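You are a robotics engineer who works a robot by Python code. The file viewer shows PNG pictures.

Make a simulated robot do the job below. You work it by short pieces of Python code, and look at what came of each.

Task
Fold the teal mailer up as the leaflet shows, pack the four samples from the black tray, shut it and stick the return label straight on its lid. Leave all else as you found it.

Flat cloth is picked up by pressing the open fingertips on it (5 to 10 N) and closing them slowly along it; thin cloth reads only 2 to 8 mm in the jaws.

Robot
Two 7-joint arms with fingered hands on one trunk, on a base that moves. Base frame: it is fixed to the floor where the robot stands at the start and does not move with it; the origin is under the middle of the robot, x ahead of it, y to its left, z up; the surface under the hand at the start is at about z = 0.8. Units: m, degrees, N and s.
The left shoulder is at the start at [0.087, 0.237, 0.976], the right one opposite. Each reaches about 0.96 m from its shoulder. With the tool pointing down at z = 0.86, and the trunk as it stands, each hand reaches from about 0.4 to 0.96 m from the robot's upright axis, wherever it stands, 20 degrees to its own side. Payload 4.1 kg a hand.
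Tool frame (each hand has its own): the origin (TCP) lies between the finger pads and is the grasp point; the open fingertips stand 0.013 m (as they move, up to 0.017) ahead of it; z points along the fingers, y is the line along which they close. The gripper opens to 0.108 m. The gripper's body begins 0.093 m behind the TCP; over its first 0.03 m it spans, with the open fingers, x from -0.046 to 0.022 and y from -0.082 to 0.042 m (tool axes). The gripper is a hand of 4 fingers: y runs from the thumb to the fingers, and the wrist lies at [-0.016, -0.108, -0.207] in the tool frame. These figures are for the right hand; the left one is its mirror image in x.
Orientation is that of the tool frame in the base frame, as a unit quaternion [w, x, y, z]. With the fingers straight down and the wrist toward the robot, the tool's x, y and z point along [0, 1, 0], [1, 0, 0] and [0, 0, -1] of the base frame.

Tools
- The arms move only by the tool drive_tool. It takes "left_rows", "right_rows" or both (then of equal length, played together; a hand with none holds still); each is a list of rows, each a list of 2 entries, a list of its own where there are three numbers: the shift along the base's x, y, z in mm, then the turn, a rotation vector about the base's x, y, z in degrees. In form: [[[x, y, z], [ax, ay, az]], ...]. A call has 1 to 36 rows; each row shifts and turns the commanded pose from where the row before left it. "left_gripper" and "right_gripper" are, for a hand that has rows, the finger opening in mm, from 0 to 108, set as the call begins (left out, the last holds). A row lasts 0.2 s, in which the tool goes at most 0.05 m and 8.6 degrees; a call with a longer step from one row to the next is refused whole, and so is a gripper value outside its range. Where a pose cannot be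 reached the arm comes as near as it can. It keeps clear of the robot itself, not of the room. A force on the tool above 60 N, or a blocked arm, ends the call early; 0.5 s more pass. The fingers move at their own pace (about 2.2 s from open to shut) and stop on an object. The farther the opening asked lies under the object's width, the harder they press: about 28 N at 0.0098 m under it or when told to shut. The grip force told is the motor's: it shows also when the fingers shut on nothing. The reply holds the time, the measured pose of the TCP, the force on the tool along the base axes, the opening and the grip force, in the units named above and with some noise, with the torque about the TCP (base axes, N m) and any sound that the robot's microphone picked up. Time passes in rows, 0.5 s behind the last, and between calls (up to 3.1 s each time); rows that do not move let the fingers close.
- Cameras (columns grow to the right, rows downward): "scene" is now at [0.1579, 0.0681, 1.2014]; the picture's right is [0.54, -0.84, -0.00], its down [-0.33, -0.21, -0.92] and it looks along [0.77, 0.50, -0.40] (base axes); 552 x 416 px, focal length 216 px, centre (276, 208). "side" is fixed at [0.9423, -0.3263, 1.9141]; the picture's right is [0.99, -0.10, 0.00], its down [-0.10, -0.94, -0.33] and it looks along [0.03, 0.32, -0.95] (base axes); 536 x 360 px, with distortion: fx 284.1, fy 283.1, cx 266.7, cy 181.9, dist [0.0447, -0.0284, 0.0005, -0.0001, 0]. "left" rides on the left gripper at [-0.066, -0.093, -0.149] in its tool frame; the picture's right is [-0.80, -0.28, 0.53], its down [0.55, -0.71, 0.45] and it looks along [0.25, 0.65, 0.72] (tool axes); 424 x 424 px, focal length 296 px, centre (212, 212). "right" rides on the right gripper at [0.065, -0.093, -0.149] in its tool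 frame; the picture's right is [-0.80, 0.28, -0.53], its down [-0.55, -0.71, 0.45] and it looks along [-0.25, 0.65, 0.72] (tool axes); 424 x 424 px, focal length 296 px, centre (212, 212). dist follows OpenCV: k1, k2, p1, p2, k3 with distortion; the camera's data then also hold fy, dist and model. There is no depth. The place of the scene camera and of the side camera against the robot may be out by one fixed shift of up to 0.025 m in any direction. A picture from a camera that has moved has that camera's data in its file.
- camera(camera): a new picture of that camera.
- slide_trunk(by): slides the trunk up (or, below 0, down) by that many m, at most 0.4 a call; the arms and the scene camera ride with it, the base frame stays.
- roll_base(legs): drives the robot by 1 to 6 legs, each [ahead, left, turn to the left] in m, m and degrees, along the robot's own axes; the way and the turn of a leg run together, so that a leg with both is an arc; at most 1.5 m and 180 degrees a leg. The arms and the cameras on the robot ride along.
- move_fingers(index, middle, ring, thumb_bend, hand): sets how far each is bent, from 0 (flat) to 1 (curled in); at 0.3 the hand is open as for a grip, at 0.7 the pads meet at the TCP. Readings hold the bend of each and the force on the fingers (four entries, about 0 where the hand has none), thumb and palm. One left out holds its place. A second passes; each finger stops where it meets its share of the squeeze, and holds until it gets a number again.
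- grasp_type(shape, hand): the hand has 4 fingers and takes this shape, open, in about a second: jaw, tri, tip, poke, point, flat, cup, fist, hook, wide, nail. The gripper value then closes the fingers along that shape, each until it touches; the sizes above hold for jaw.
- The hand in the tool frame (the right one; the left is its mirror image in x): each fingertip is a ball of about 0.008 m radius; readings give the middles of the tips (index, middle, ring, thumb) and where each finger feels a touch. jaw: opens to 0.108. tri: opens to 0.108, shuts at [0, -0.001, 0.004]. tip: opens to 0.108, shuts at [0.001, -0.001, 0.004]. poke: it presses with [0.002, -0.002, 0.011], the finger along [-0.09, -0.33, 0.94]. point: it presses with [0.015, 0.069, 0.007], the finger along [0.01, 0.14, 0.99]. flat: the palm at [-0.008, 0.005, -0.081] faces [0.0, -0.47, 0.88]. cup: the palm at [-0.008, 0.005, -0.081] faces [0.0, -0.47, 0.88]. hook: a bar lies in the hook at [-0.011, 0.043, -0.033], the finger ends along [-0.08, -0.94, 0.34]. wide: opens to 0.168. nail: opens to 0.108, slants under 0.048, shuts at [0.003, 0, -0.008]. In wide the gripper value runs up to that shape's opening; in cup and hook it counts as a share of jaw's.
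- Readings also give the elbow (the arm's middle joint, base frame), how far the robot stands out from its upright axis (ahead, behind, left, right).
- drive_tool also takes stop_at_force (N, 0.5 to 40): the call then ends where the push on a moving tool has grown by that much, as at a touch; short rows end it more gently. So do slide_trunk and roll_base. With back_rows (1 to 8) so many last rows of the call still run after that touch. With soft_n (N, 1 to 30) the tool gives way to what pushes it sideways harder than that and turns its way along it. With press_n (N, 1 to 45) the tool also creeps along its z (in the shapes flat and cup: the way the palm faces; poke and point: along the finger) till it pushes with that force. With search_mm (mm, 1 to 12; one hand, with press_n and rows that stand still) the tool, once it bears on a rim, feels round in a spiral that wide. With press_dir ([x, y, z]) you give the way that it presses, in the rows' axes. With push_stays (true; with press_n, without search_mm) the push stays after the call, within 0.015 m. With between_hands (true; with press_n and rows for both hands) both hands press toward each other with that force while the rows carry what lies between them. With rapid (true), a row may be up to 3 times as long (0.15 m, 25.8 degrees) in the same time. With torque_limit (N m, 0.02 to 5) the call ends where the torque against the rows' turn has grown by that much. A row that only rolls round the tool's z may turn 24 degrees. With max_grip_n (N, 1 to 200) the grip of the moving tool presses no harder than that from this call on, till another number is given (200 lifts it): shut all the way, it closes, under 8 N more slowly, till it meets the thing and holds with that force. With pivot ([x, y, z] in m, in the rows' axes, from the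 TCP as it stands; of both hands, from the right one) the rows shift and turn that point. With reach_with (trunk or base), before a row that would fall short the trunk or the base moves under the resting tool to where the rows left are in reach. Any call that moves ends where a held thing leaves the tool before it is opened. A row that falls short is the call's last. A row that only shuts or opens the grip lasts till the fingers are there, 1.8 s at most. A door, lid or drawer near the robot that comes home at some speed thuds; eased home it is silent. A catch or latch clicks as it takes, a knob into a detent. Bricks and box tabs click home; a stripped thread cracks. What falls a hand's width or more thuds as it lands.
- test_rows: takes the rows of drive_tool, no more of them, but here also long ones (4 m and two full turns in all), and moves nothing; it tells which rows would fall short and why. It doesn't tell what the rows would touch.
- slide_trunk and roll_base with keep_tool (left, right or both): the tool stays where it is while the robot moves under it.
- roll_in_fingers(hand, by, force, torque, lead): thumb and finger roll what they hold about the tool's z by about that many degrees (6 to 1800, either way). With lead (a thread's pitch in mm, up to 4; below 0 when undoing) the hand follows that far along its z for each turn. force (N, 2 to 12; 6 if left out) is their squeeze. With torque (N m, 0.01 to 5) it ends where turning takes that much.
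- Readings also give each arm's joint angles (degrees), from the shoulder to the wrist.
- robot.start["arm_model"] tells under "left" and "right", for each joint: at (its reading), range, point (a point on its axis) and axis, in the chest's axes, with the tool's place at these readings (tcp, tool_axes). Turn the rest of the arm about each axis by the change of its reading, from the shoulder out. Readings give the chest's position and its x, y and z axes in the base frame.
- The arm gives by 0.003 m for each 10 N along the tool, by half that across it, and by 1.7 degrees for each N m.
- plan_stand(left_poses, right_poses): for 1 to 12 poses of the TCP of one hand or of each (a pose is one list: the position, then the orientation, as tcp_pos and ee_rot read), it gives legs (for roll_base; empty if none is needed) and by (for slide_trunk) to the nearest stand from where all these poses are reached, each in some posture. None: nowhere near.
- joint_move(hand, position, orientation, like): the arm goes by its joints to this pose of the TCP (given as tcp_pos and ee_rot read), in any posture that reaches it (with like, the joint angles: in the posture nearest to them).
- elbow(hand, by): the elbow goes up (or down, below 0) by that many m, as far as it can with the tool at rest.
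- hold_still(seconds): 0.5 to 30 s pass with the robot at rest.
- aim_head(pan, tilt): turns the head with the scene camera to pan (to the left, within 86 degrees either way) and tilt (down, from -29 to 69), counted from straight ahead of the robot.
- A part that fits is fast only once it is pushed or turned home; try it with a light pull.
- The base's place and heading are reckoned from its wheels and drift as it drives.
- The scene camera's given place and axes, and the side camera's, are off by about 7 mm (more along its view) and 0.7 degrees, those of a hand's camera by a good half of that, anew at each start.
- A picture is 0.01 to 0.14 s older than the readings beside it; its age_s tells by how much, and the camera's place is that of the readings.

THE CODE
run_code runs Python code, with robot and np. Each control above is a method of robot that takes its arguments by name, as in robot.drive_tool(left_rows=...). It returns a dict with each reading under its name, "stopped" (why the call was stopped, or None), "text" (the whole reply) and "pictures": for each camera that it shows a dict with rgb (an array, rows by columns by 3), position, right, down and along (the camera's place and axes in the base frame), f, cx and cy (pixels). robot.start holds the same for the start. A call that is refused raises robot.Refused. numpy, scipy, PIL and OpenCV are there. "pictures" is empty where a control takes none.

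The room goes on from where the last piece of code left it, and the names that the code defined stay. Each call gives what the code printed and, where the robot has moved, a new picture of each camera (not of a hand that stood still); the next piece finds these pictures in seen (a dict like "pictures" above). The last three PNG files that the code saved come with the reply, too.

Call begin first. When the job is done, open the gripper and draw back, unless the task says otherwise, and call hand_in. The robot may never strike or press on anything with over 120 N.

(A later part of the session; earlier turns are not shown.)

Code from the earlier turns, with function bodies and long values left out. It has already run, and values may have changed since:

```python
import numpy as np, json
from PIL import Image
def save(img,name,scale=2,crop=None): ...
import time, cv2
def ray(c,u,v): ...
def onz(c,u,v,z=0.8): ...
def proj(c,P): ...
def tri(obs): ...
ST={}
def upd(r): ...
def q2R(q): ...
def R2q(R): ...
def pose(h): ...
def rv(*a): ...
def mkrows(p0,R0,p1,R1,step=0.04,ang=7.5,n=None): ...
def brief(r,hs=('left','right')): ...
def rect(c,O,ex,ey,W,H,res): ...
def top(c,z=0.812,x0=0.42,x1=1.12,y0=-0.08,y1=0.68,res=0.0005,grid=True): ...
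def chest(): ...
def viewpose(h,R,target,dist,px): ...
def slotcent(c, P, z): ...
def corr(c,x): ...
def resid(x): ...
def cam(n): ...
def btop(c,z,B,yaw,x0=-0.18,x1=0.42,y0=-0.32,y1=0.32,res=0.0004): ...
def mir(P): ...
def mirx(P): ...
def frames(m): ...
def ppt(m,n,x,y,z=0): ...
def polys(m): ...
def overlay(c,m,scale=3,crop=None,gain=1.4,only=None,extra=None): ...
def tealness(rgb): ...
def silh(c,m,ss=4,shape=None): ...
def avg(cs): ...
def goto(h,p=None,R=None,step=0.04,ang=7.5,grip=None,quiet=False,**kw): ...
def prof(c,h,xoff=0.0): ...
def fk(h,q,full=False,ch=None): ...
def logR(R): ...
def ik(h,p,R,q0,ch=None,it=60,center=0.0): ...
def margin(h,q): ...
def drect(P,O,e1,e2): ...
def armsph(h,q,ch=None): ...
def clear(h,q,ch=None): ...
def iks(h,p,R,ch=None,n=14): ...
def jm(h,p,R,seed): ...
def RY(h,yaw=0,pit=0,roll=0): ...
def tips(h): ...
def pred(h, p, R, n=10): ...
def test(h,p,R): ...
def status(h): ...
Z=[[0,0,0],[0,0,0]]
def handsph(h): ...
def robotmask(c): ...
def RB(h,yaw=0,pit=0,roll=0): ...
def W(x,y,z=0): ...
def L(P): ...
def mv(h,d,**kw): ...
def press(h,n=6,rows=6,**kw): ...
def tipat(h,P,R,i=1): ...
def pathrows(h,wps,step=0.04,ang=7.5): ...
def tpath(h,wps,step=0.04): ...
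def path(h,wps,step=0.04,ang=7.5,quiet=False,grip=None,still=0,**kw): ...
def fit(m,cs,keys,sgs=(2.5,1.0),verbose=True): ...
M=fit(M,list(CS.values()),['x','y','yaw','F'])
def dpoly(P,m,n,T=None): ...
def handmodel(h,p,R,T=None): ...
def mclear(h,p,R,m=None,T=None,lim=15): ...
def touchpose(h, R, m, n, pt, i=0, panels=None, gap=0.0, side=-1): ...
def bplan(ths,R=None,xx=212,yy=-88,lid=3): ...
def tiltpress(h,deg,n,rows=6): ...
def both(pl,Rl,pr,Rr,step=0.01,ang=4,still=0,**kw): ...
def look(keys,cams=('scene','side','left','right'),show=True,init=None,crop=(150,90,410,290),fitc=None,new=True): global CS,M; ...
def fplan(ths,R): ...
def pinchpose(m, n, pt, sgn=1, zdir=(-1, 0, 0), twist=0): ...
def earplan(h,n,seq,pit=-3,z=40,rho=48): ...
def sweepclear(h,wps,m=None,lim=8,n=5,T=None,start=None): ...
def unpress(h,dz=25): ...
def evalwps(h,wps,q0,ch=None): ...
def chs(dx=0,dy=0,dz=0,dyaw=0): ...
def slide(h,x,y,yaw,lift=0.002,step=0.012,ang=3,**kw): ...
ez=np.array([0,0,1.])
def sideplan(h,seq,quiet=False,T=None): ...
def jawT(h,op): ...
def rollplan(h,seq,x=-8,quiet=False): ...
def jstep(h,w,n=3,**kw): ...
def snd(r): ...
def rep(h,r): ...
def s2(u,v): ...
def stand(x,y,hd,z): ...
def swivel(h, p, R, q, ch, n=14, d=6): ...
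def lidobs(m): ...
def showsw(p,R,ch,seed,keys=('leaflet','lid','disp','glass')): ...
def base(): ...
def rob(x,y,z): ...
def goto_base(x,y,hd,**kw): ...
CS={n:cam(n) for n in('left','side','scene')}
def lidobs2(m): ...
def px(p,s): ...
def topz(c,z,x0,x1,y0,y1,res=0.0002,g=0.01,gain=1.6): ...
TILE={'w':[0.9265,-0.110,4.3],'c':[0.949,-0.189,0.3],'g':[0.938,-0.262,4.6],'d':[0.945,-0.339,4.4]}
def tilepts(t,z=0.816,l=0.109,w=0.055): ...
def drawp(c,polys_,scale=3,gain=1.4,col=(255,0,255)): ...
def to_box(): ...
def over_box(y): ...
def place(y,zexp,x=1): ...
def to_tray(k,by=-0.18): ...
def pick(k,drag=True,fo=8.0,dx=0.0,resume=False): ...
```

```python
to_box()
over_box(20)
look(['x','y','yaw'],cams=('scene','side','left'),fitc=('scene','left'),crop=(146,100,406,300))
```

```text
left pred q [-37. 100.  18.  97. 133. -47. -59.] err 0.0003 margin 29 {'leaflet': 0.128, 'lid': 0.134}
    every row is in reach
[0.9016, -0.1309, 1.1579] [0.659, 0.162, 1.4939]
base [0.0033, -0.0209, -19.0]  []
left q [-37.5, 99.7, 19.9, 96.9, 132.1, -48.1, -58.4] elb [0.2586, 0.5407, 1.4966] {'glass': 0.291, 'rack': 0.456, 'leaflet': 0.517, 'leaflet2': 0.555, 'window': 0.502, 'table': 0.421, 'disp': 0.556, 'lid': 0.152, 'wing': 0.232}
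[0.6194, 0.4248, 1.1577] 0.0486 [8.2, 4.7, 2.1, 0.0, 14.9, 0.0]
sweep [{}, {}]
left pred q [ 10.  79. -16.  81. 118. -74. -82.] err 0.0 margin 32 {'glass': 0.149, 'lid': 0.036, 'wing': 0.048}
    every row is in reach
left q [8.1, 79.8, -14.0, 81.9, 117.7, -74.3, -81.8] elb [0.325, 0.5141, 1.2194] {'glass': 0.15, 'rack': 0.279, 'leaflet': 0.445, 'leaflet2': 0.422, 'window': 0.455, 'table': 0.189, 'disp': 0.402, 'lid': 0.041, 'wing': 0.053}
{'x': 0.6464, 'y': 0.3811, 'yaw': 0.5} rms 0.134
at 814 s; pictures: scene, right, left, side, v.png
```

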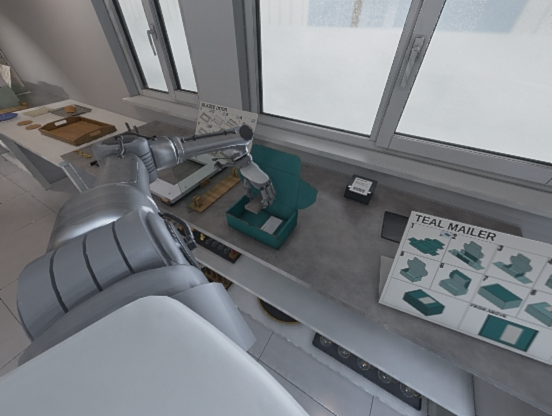

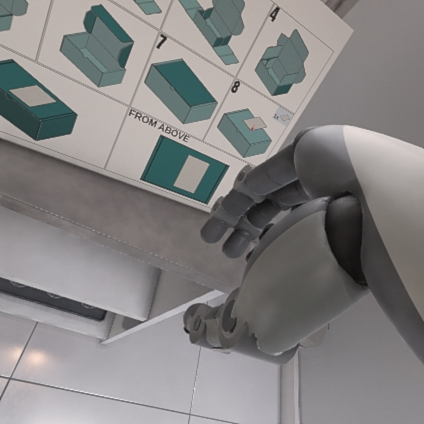

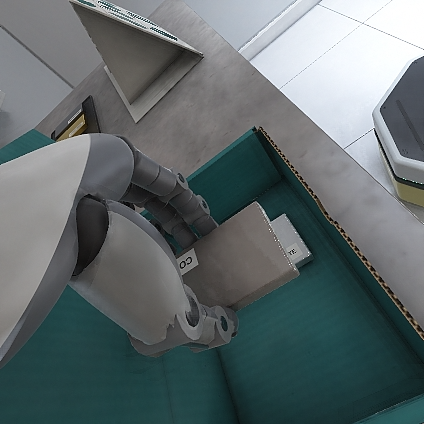

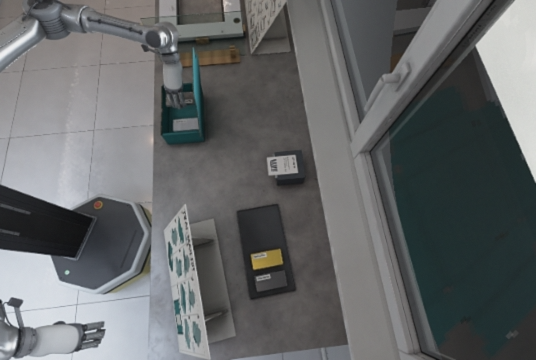

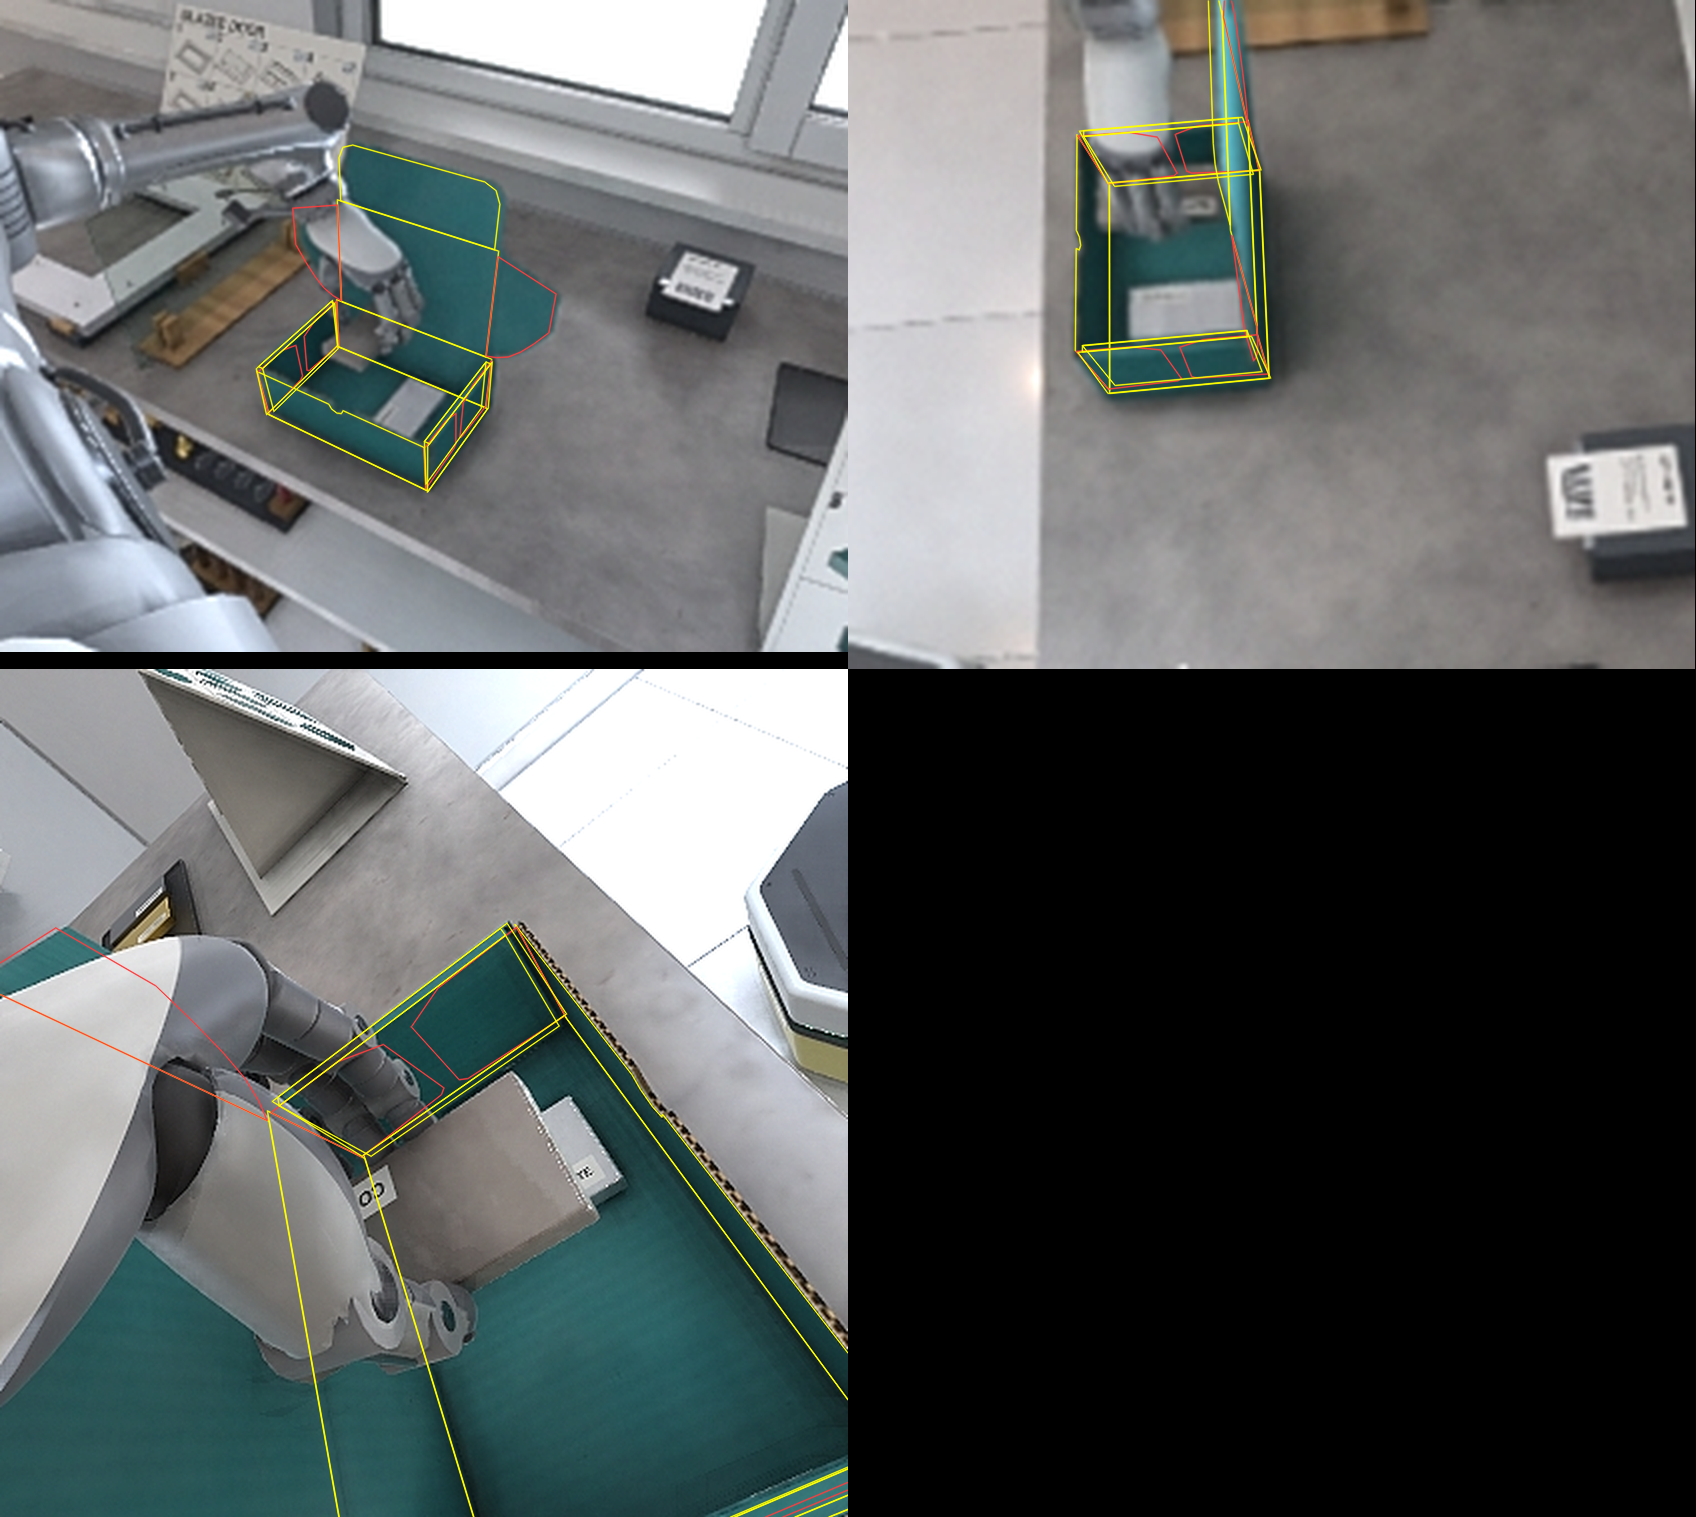

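```python
c=CS['left']
wl=L(onz(c,*px((623,1180-669),2),0.815));wr=L(onz(c,*px((571,1097-669),2),0.815));print(wl,wr)
y2=min(41,(wl[1]+wr[1])/2+76);print(y2)
place(y2,16,x=-5)
c=cam('left');Image.fromarray(overlay(c,M,2)).save('b.png')
c=to_tray('g')
```

```text
[-53.8485  -7.7822  15.    ] [-54.7254 -61.0167  15.    ]
41
STOPPED: stopped in row 7 (left hand): the force on the tool changed by as much as was asked; the commanded pose now lies on the row's line, as far along as the tool got
left p [0.6424 0.4214 0.816 ] F [0.2, 0.0, -0.3] op 0.0484 gf 15.9 ff [8.4, 3.9, 2.2, 0.1, 14.5, 0.1]
  TXT: left joints allow a turn about the tool's z of: [110.0, -50.0] | stopped in row 7 (left hand): the force on the tool changed by as much as was asked; the commanded pose now lies on the row's line, as far along as the tool got
  err mm [ 1.4 -0.6  6. ] deg [-0.1 -0.1  0.3] meanF None touch [[-0.0089, 0.0273, 0.0041], [0.0091, 0.0272, 0.004], [0.0269, 0.0272, 0.0012], [0.0026, -0.0284, 0.0034]]
down at [-3.6 40.4 16. ] ["stopped in row 7 (left hand): the force on the tool changed by as much as was asked; the commanded pose now lies on the row's line, as far along as the tool got"]
0.0605 [0.0, 0.2, 0.0, 0.0, 0.1, 0.1] []
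[]
left pred q [-39. 101.  21. 100. 132. -46. -57.] err 0.0002 margin 27 {'lid': 0.079, 'wing': 0.109}
    every row is in reach
base [0.1512, -0.1826, -50.1]  []
left q [-42.7, 100.2, 24.8, 100.7, 131.0, -45.6, -56.5] elb [0.6605, 0.1676, 1.3664] {'glass': 0.547, 'rack': 0.661, 'leaflet': 0.152, 'leaflet2': 0.694, 'window': 0.202, 'table': 0.292, 'disp': 0.281, 'lid': 0.217, 'wing': 0.265}
left pred q [ 16.  74. -27.  81. 103. -47. -45.] err 0.0001 margin 32 {'leaflet': 0.103, 'window': 0.139, 'table': 0.131, 'lid': 0.147}
    every row is in reach
left q [13.8, 73.6, -24.5, 82.5, 100.8, -47.8, -43.9] elb [0.7168, 0.0775, 1.1847] {'glass': 0.563, 'rack': 0.609, 'leaflet': 0.102, 'leaflet2': 0.681, 'window': 0.142, 'table': 0.133, 'disp': 0.199, 'lid': 0.142, 'wing': 0.147}
at 837 s; pictures: scene, right, left, side, b.png, a.png
```

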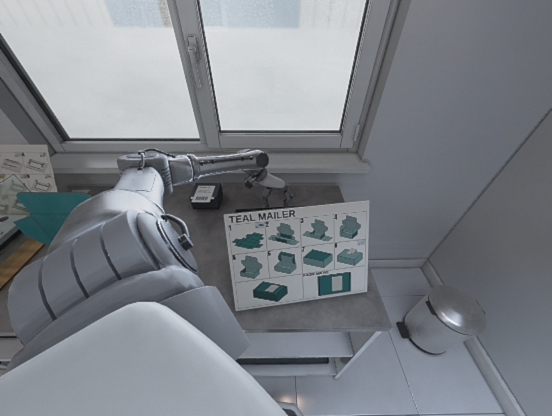

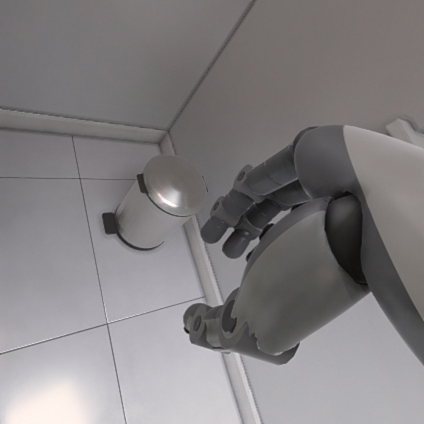

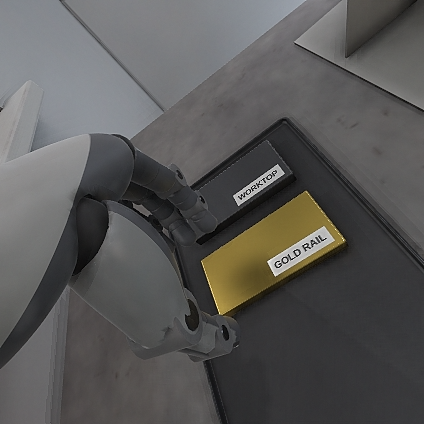

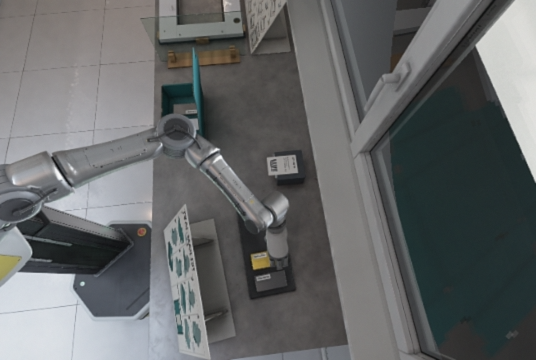

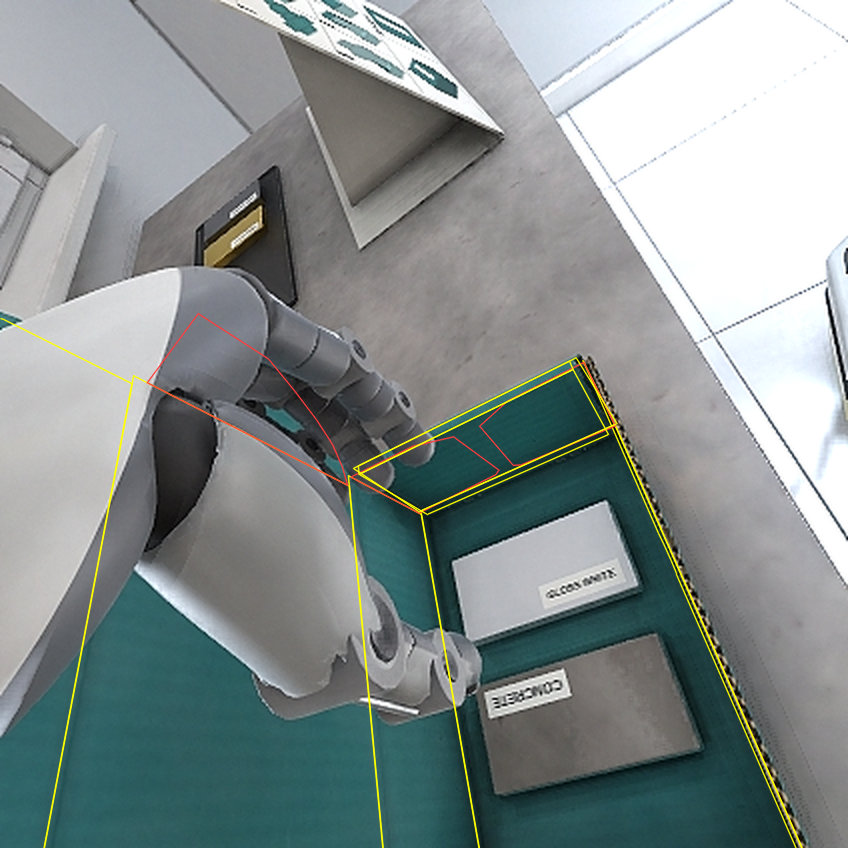

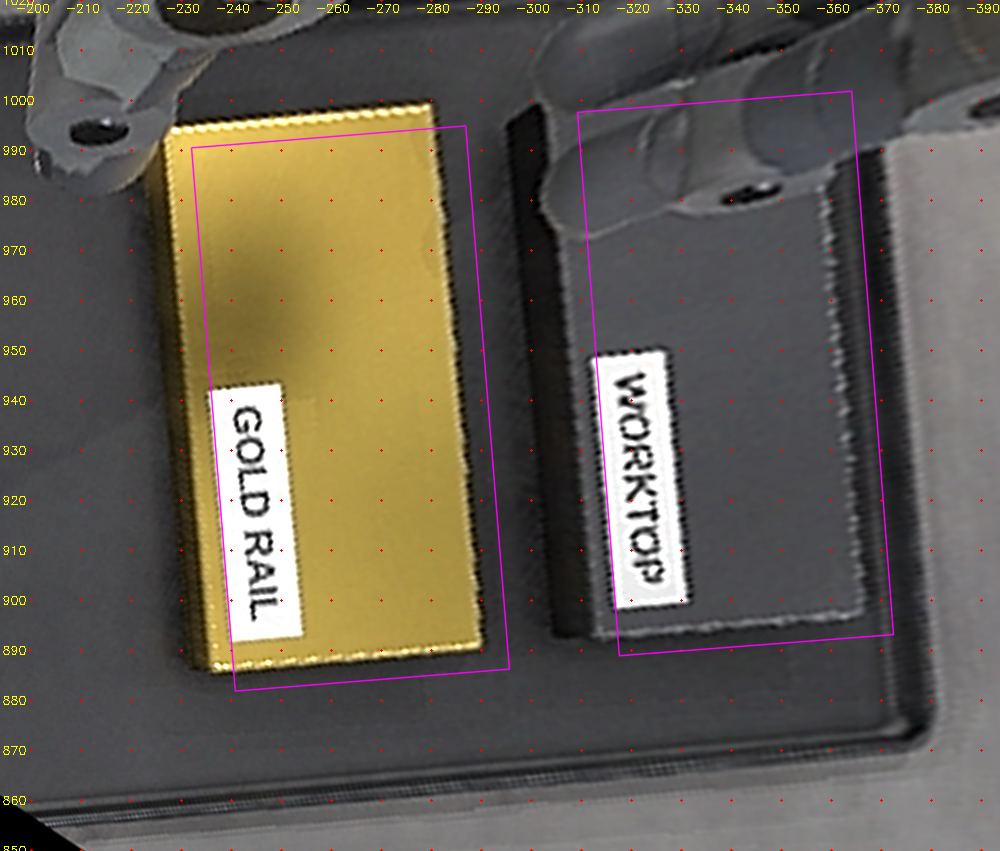

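```python
for k in 'gd':TILE[k][0]+=0.0043;TILE[k][1]+=0.0056;TILE[k][2]+=0.3
pick('g',fo=10.0)
import shutil;shutil.copy('a.png','b.png')
assert 0.045<ST['left_opening']<0.053
to_box()
over_box(-20)
look(['x','y','yaw'],cams=('scene','side','left'),fitc=('scene','left'),crop=(146,100,406,300))
```

```text
dip [ 0.9432 -0.254   0.8226] None
drag [ 0.942  -0.2451  0.8223] [-0.2, 0.0, 1.1] None
STOPPED: stopped in row 4 (left hand): the force on the tool changed by as much as was asked; the commanded pose now lies on the row's line, as far along as the tool got
left p [ 0.9416 -0.2446  0.8168] F [0.5, -0.2, 1.2] op 0.0683 gf 0.1 ff [0.1, 1.0, 0.1, 0.0, 0.0, 0.1]
  TXT: left joints allow a turn about the tool's z of: [140.0, -10.0] | stopped in row 4 (left hand): the force on the tool changed by as much as was asked; the commanded pose now lies on the row's line, as far along as the tool got
  err mm [-0.4  0.5  4.8] deg [-0.2  0.1 -0.1] meanF None touch [None, [0.0127, 0.0406, 0.0114], None, None]
down [ 0.9416 -0.2446  0.8168]
0.0483 [8.9, 5.6, 2.0, 0.0, 16.6, 0.0] [[-0.0093, 0.0287, 0.0055], [0.0102, 0.0271, 0.0041], [0.0264, 0.0274, 0.0016], [0.003, -0.0284, 0.0037]]
0.0483 [8.1, 5.5, 2.1, 0.1, 15.7, 0.0] [-0.04, 0.13, -0.93] [0.01, 0.01, 0.01] []
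left pred q [-44. 104.  22.  98. 137. -44. -61.] err 0.0001 margin 22 {'leaflet': 0.105, 'lid': 0.136}
    every row is in reach
[0.9002, -0.1278, 1.1613] [0.658, 0.1714, 1.4988]
base [0.0022, -0.0181, -20.3]  []
left q [-42.6, 99.3, 25.2, 100.3, 130.4, -46.4, -56.2] elb [0.264, 0.5438, 1.4946] {'glass': 0.308, 'rack': 0.471, 'leaflet': 0.497, 'leaflet2': 0.567, 'window': 0.5, 'table': 0.425, 'disp': 0.548, 'lid': 0.156, 'wing': 0.237}
[0.6214, 0.4022, 1.1614] 0.0487 [8.5, 4.5, 2.1, 0.0, 14.9, 0.0]
sweep [{}, {}]
left pred q [  8.  81. -17.  87. 118. -69. -77.] err 0.0001 margin 29 {'lid': 0.034, 'wing': 0.048}
    every row is in reach
left q [5.3, 80.4, -13.0, 88.3, 116.9, -69.9, -76.4] elb [0.3274, 0.5147, 1.2239] {'glass': 0.18, 'rack': 0.298, 'leaflet': 0.41, 'leaflet2': 0.438, 'window': 0.456, 'table': 0.188, 'disp': 0.383, 'lid': 0.037, 'wing': 0.051}
{'x': 0.652, 'y': 0.3755, 'yaw': 0.1} rms 0.098
at 860 s; pictures: scene, right, left, side, a.png, b.png, v.png
```

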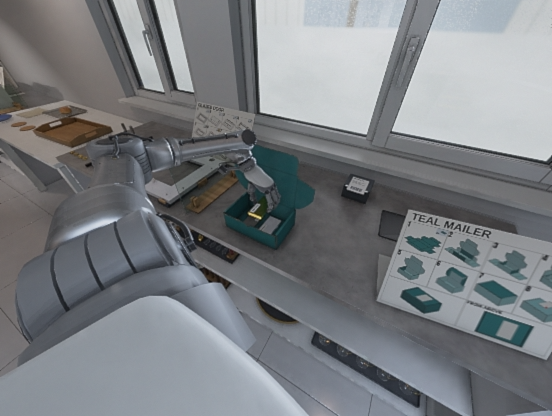

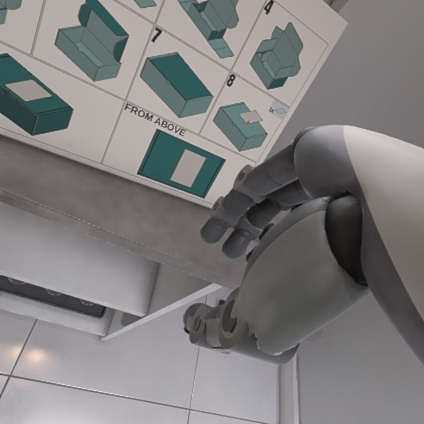

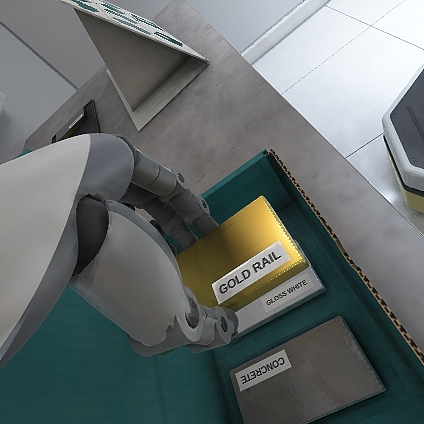

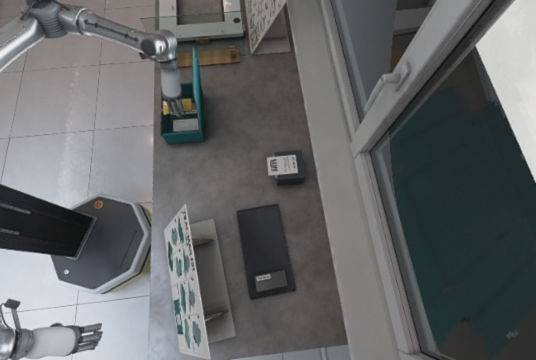

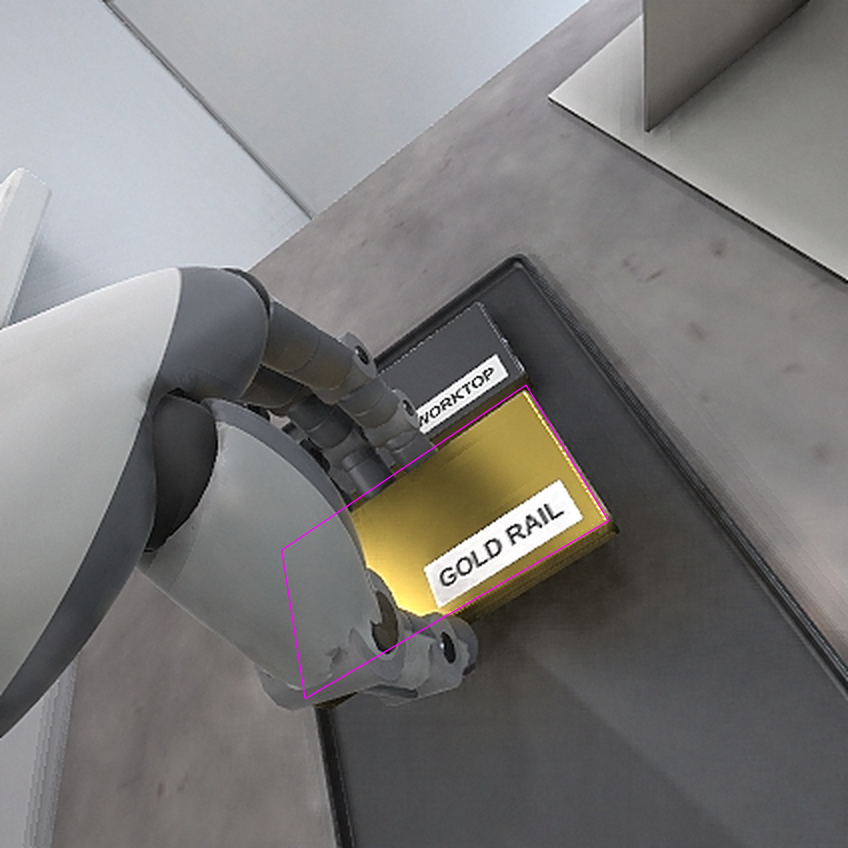

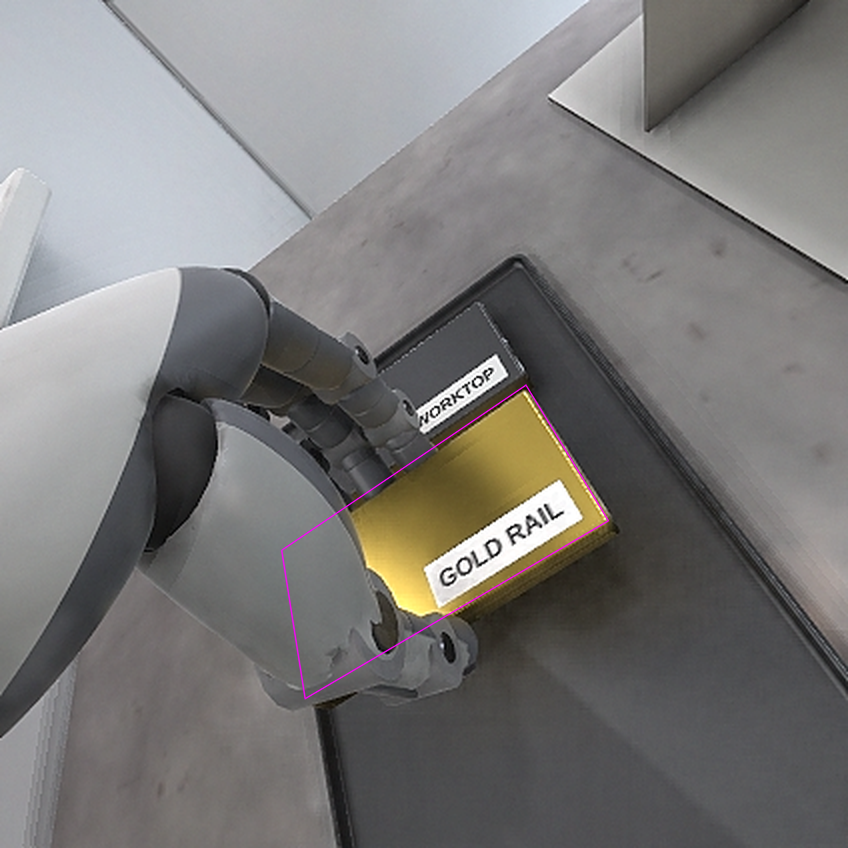

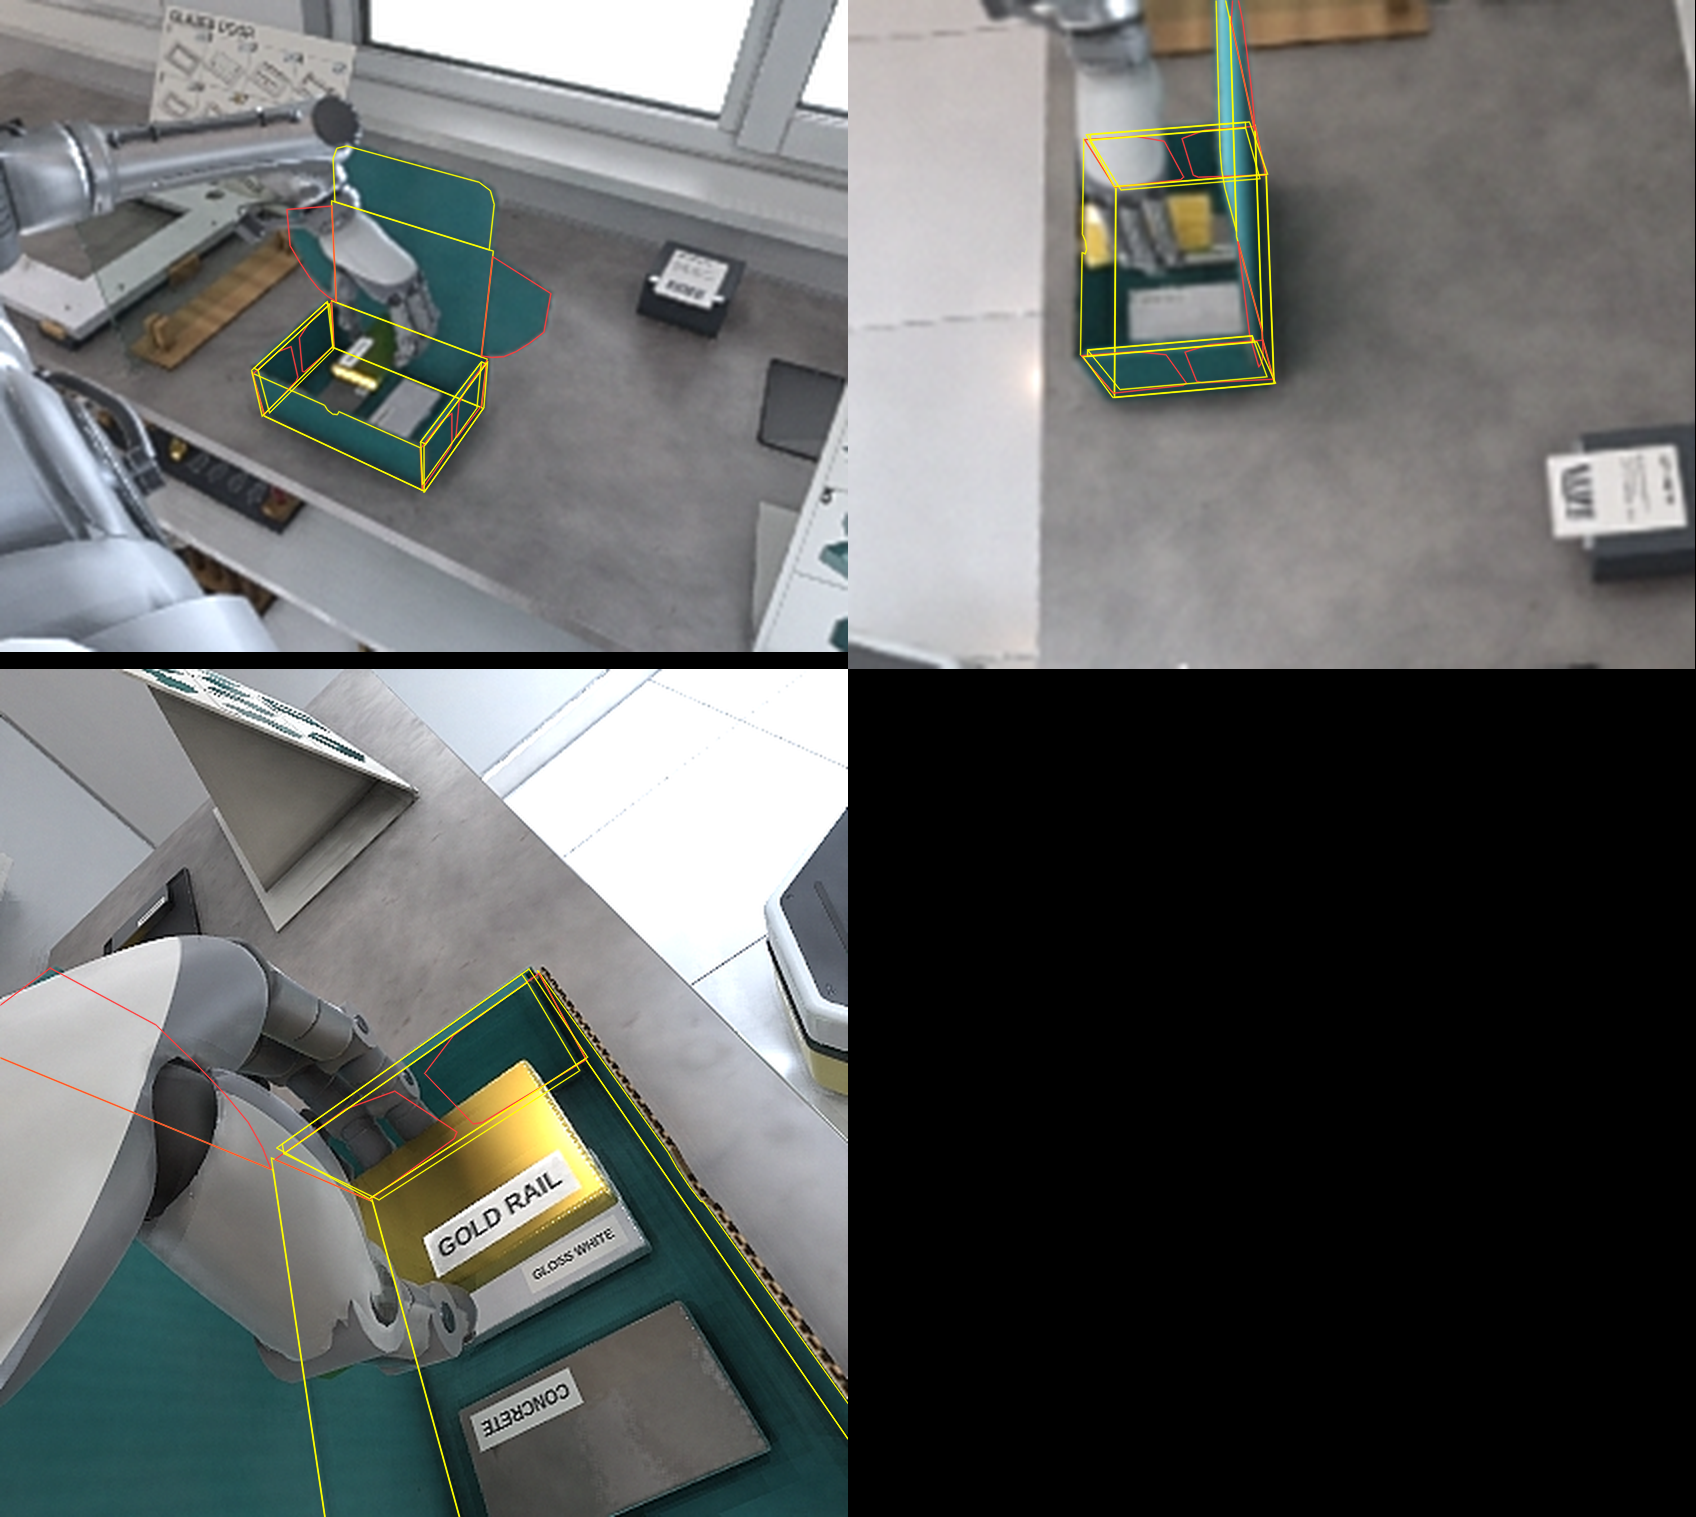

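```python
c=CS['left']
for n,p in[('white nl',(650,1243)),('conc nr',(683,1300)),('conc nl',(770,1447)),('conc fr',(459,1411))]:print(n,L(onz(c,*px((p[0],p[1]-669),2),0.815)).round(1))
wl=L(onz(c,*px((650,1243-669),2),0.815))
place(float(np.clip(wl[1]-27.5,-38,-34)),28,x=1)
c=cam('left');Image.fromarray(overlay(c,M,2)).save('b.png')
c=to_tray('d',by=-0.2)
```

```text
white nl [-55.1 -10.   15. ]
conc nr [-54.4  15.9  15. ]
conc nl [-53.7  69.5  15. ]
conc fr [55.1 14.7 15. ]
STOPPED: stopped in row 7 (left hand): the force on the tool changed by as much as was asked; the commanded pose now lies on the row's line, as far along as the tool got
left p [0.6511 0.3392 0.8277] F [0.4, -0.7, -0.3] op 0.0483 gf 15.9 ff [8.0, 5.2, 2.0, 0.0, 14.9, 0.0]
  TXT: left joints allow a turn about the tool's z of: [120.0, -40.0] | stopped in row 7 (left hand): the force on the tool changed by as much as was asked; the commanded pose now lies on the row's line, as far along as the tool got
  err mm [-2.   1.2  5.7] deg [ 0.  -0.2  0.1] meanF None touch [[-0.0088, 0.0273, 0.0036], [0.0109, 0.0266, 0.0045], [0.0255, 0.026, 0.0013], [0.0029, -0.0279, 0.0023]]
down at [ -1.  -36.3  27.7] ["stopped in row 7 (left hand): the force on the tool changed by as much as was asked; the commanded pose now lies on the row's line, as far along as the tool got"]
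0.0604 [0.1, 0.0, 0.0, 0.0, 0.0, 0.0] []
[]
left pred q [-48. 100.  28. 100. 132. -45. -58.] err 0.0001 margin 18 {'lid': 0.073, 'wing': 0.106}
    every row is in reach
base [0.1492, -0.1998, -50.3]  []
left q [-45.7, 97.7, 28.2, 101.6, 128.6, -46.5, -55.1] elb [0.6475, 0.1629, 1.3574] {'glass': 0.545, 'rack': 0.656, 'leaflet': 0.14, 'leaflet2': 0.7, 'window': 0.212, 'table': 0.285, 'disp': 0.279, 'lid': 0.216, 'wing': 0.26}
left pred q [ 25.  68. -30.  75.  97. -50. -42.] err 0.0002 margin 29 {'leaflet': 0.067, 'window': 0.128, 'table': 0.131}
    every row is in reach
left q [23.6, 68.6, -29.1, 77.2, 96.1, -50.3, -40.5] elb [0.7234, 0.012, 1.1656] {'glass': 0.624, 'rack': 0.656, 'leaflet': 0.066, 'leaflet2': 0.727, 'window': 0.132, 'table': 0.135, 'disp': 0.237, 'lid': 0.202, 'wing': 0.18}
at 883 s; pictures: scene, right, left, side, b.png, a.png
```

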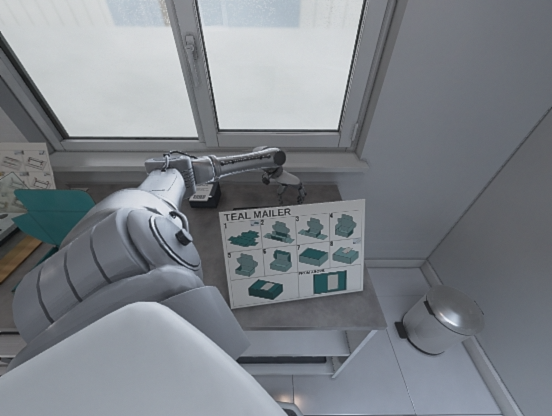

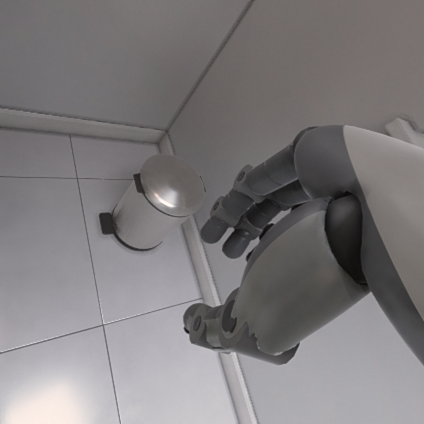

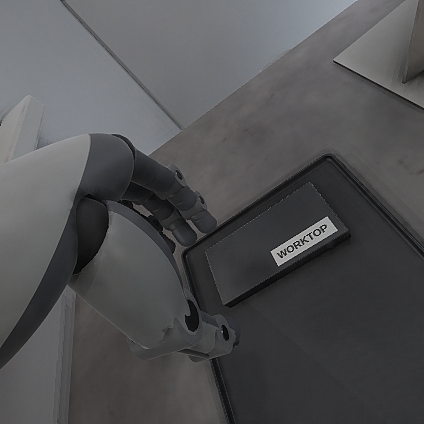

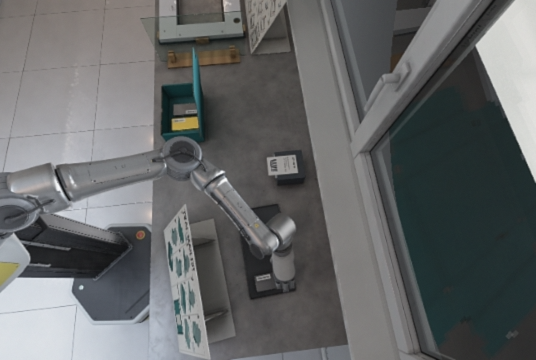

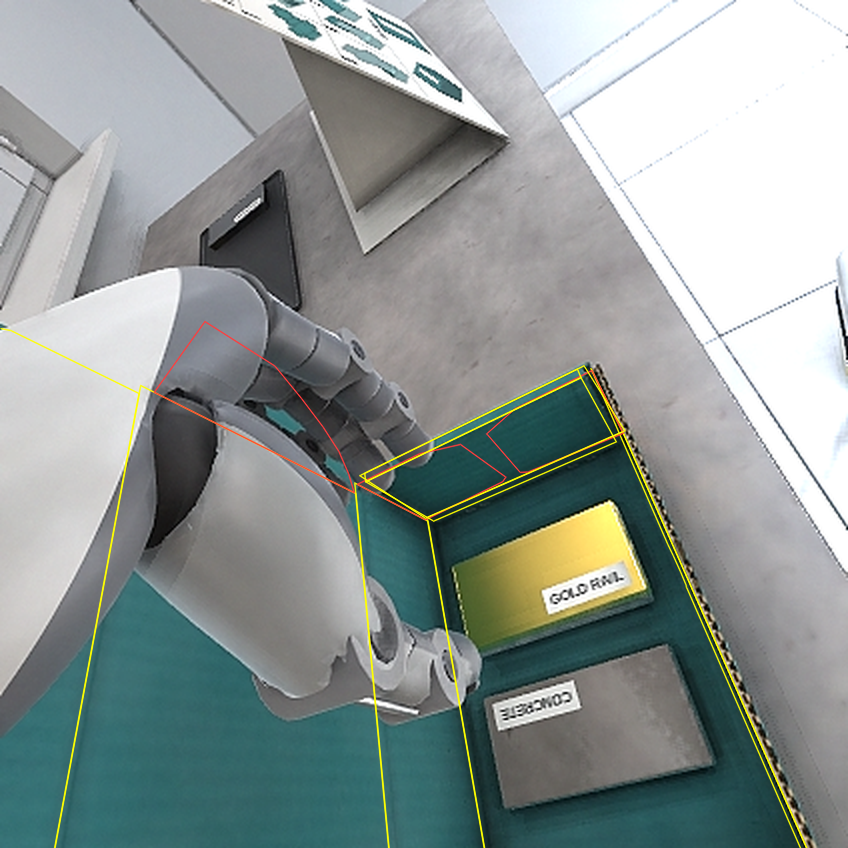

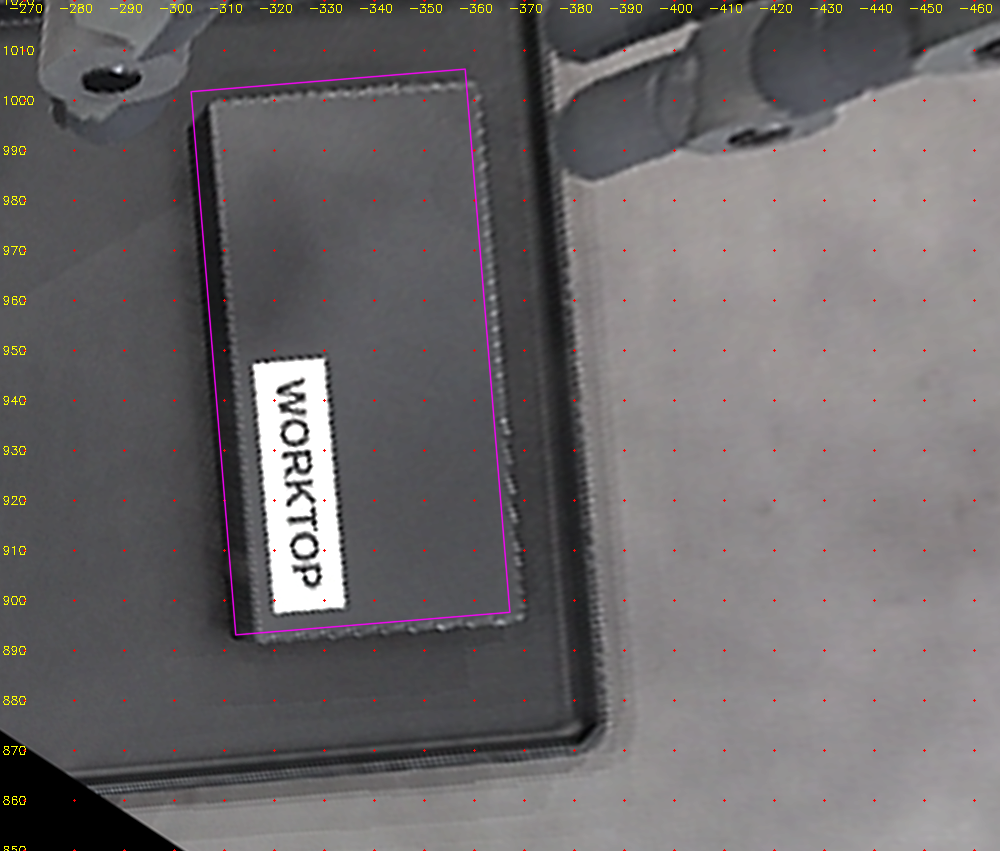

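```python
h='left'
TILE['d'][0]-=0.0016;TILE['d'][1]-=0.003
r=upd(robot.elbow(hand=h,by=0.06));status(h)
t=TILE['d'];R=rv(0,0,t[2])@RY(h,90,0)
assert tpath(h,[(np.array([t[0],t[1],0.84]),R),(np.array([t[0],t[1],0.815]),R)])
pick('d',fo=9.0);status(h)
assert 0.045<ST['left_opening']<0.053
to_box()
over_box(25)
look(['x','y','yaw'],cams=('scene','side','left'),fitc=('scene','left'),crop=(146,100,406,300))
```

```text
left q [35.5, 76.3, -53.5, 76.9, 112.7, -38.9, -45.0] elb [0.7457, 0.0054, 1.2269] {'glass': 0.646, 'rack': 0.695, 'leaflet': 0.104, 'leaflet2': 0.742, 'window': 0.133, 'table': 0.134, 'disp': 0.245, 'lid': 0.23, 'wing': 0.228}
left pred q [ 35.  71. -58.  77. 107. -33. -41.] err 0.0001 margin 57 {'leaflet': 0.064, 'table': 0.076}
    every row is in reach
dip [ 0.9487 -0.3311  0.8203] None
drag [ 0.9472 -0.3213  0.8223] [0.1, -0.7, 0.7] None
STOPPED: stopped in row 4 (left hand): the force on the tool changed by as much as was asked; the commanded pose now lies on the row's line, as far along as the tool got
left p [ 0.9469 -0.3218  0.8165] F [0.3, -0.2, 0.5] op 0.0674 gf 0.0 ff [0.1, 0.6, 0.0, 0.0, 0.1, 0.0]
  TXT: left joints allow a turn about the tool's z of: [60.0, 0.0] | stopped in row 4 (left hand): the force on the tool changed by as much as was asked; the commanded pose now lies on the row's line, as far along as the tool got
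  err mm [-0.3 -0.5  4.5] deg [-0.2  0.1 -0.1] meanF None touch [None, [0.014, 0.041, 0.0131], None, None]
down [ 0.9469 -0.3218  0.8165]
0.0499 [7.8, 6.9, 2.2, 0.0, 16.2, 0.0] [[-0.0087, 0.0293, 0.0047], [0.0116, 0.0284, 0.0056], [0.0277, 0.0283, 0.0005], [0.0034, -0.0266, 0.0037]]
0.0498 [7.9, 4.9, 2.2, 0.0, 15.1, 0.0] [-0.18, 0.34, -1.63] [-0.01, -0.01, 0.03] []
left q [33.8, 76.4, -55.7, 83.3, 107.7, -33.4, -38.4] elb [0.7421, 0.0094, 1.2223] {'glass': 0.64, 'rack': 0.687, 'leaflet': 0.089, 'leaflet2': 0.737, 'window': 0.163, 'table': 0.115, 'disp': 0.243, 'lid': 0.223, 'wing': 0.221}
left pred q [ 18. 113. -47.  97. 153. -42. -75.] err 0.0 margin 11 {'leaflet': 0.11}
    every row is in reach
[0.9013, -0.1303, 1.1576] [0.6687, 0.1089, 1.5557]
base [-0.0046, -0.0223, -19.0]  []
left q [19.0, 113.3, -48.4, 97.5, 154.1, -42.2, -75.5] elb [0.2783, 0.5141, 1.5595] {'glass': 0.29, 'rack': 0.456, 'leaflet': 0.524, 'leaflet2': 0.567, 'window': 0.52, 'table': 0.422, 'disp': 0.57, 'lid': 0.165, 'wing': 0.241}
[0.6007, 0.4301, 1.1583] 0.049 [7.9, 4.8, 1.9, 0.1, 14.7, 0.0]
sweep [{}, {}]
left pred q [ 27.  87. -45.  76. 133. -67. -90.] err 0.0 margin 18 {'glass': 0.145, 'lid': 0.037, 'wing': 0.048}
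    every row is in reach
left q [26.4, 87.6, -44.4, 77.6, 133.2, -66.0, -90.3] elb [0.3516, 0.5049, 1.2821] {'glass': 0.148, 'rack': 0.278, 'leaflet': 0.447, 'leaflet2': 0.419, 'window': 0.452, 'table': 0.189, 'disp': 0.4, 'lid': 0.042, 'wing': 0.052}
{'x': 0.6515, 'y': 0.3817, 'yaw': 0.5} rms 0.059
at 907 s; pictures: scene, right, left, side, a.png, v.png
```

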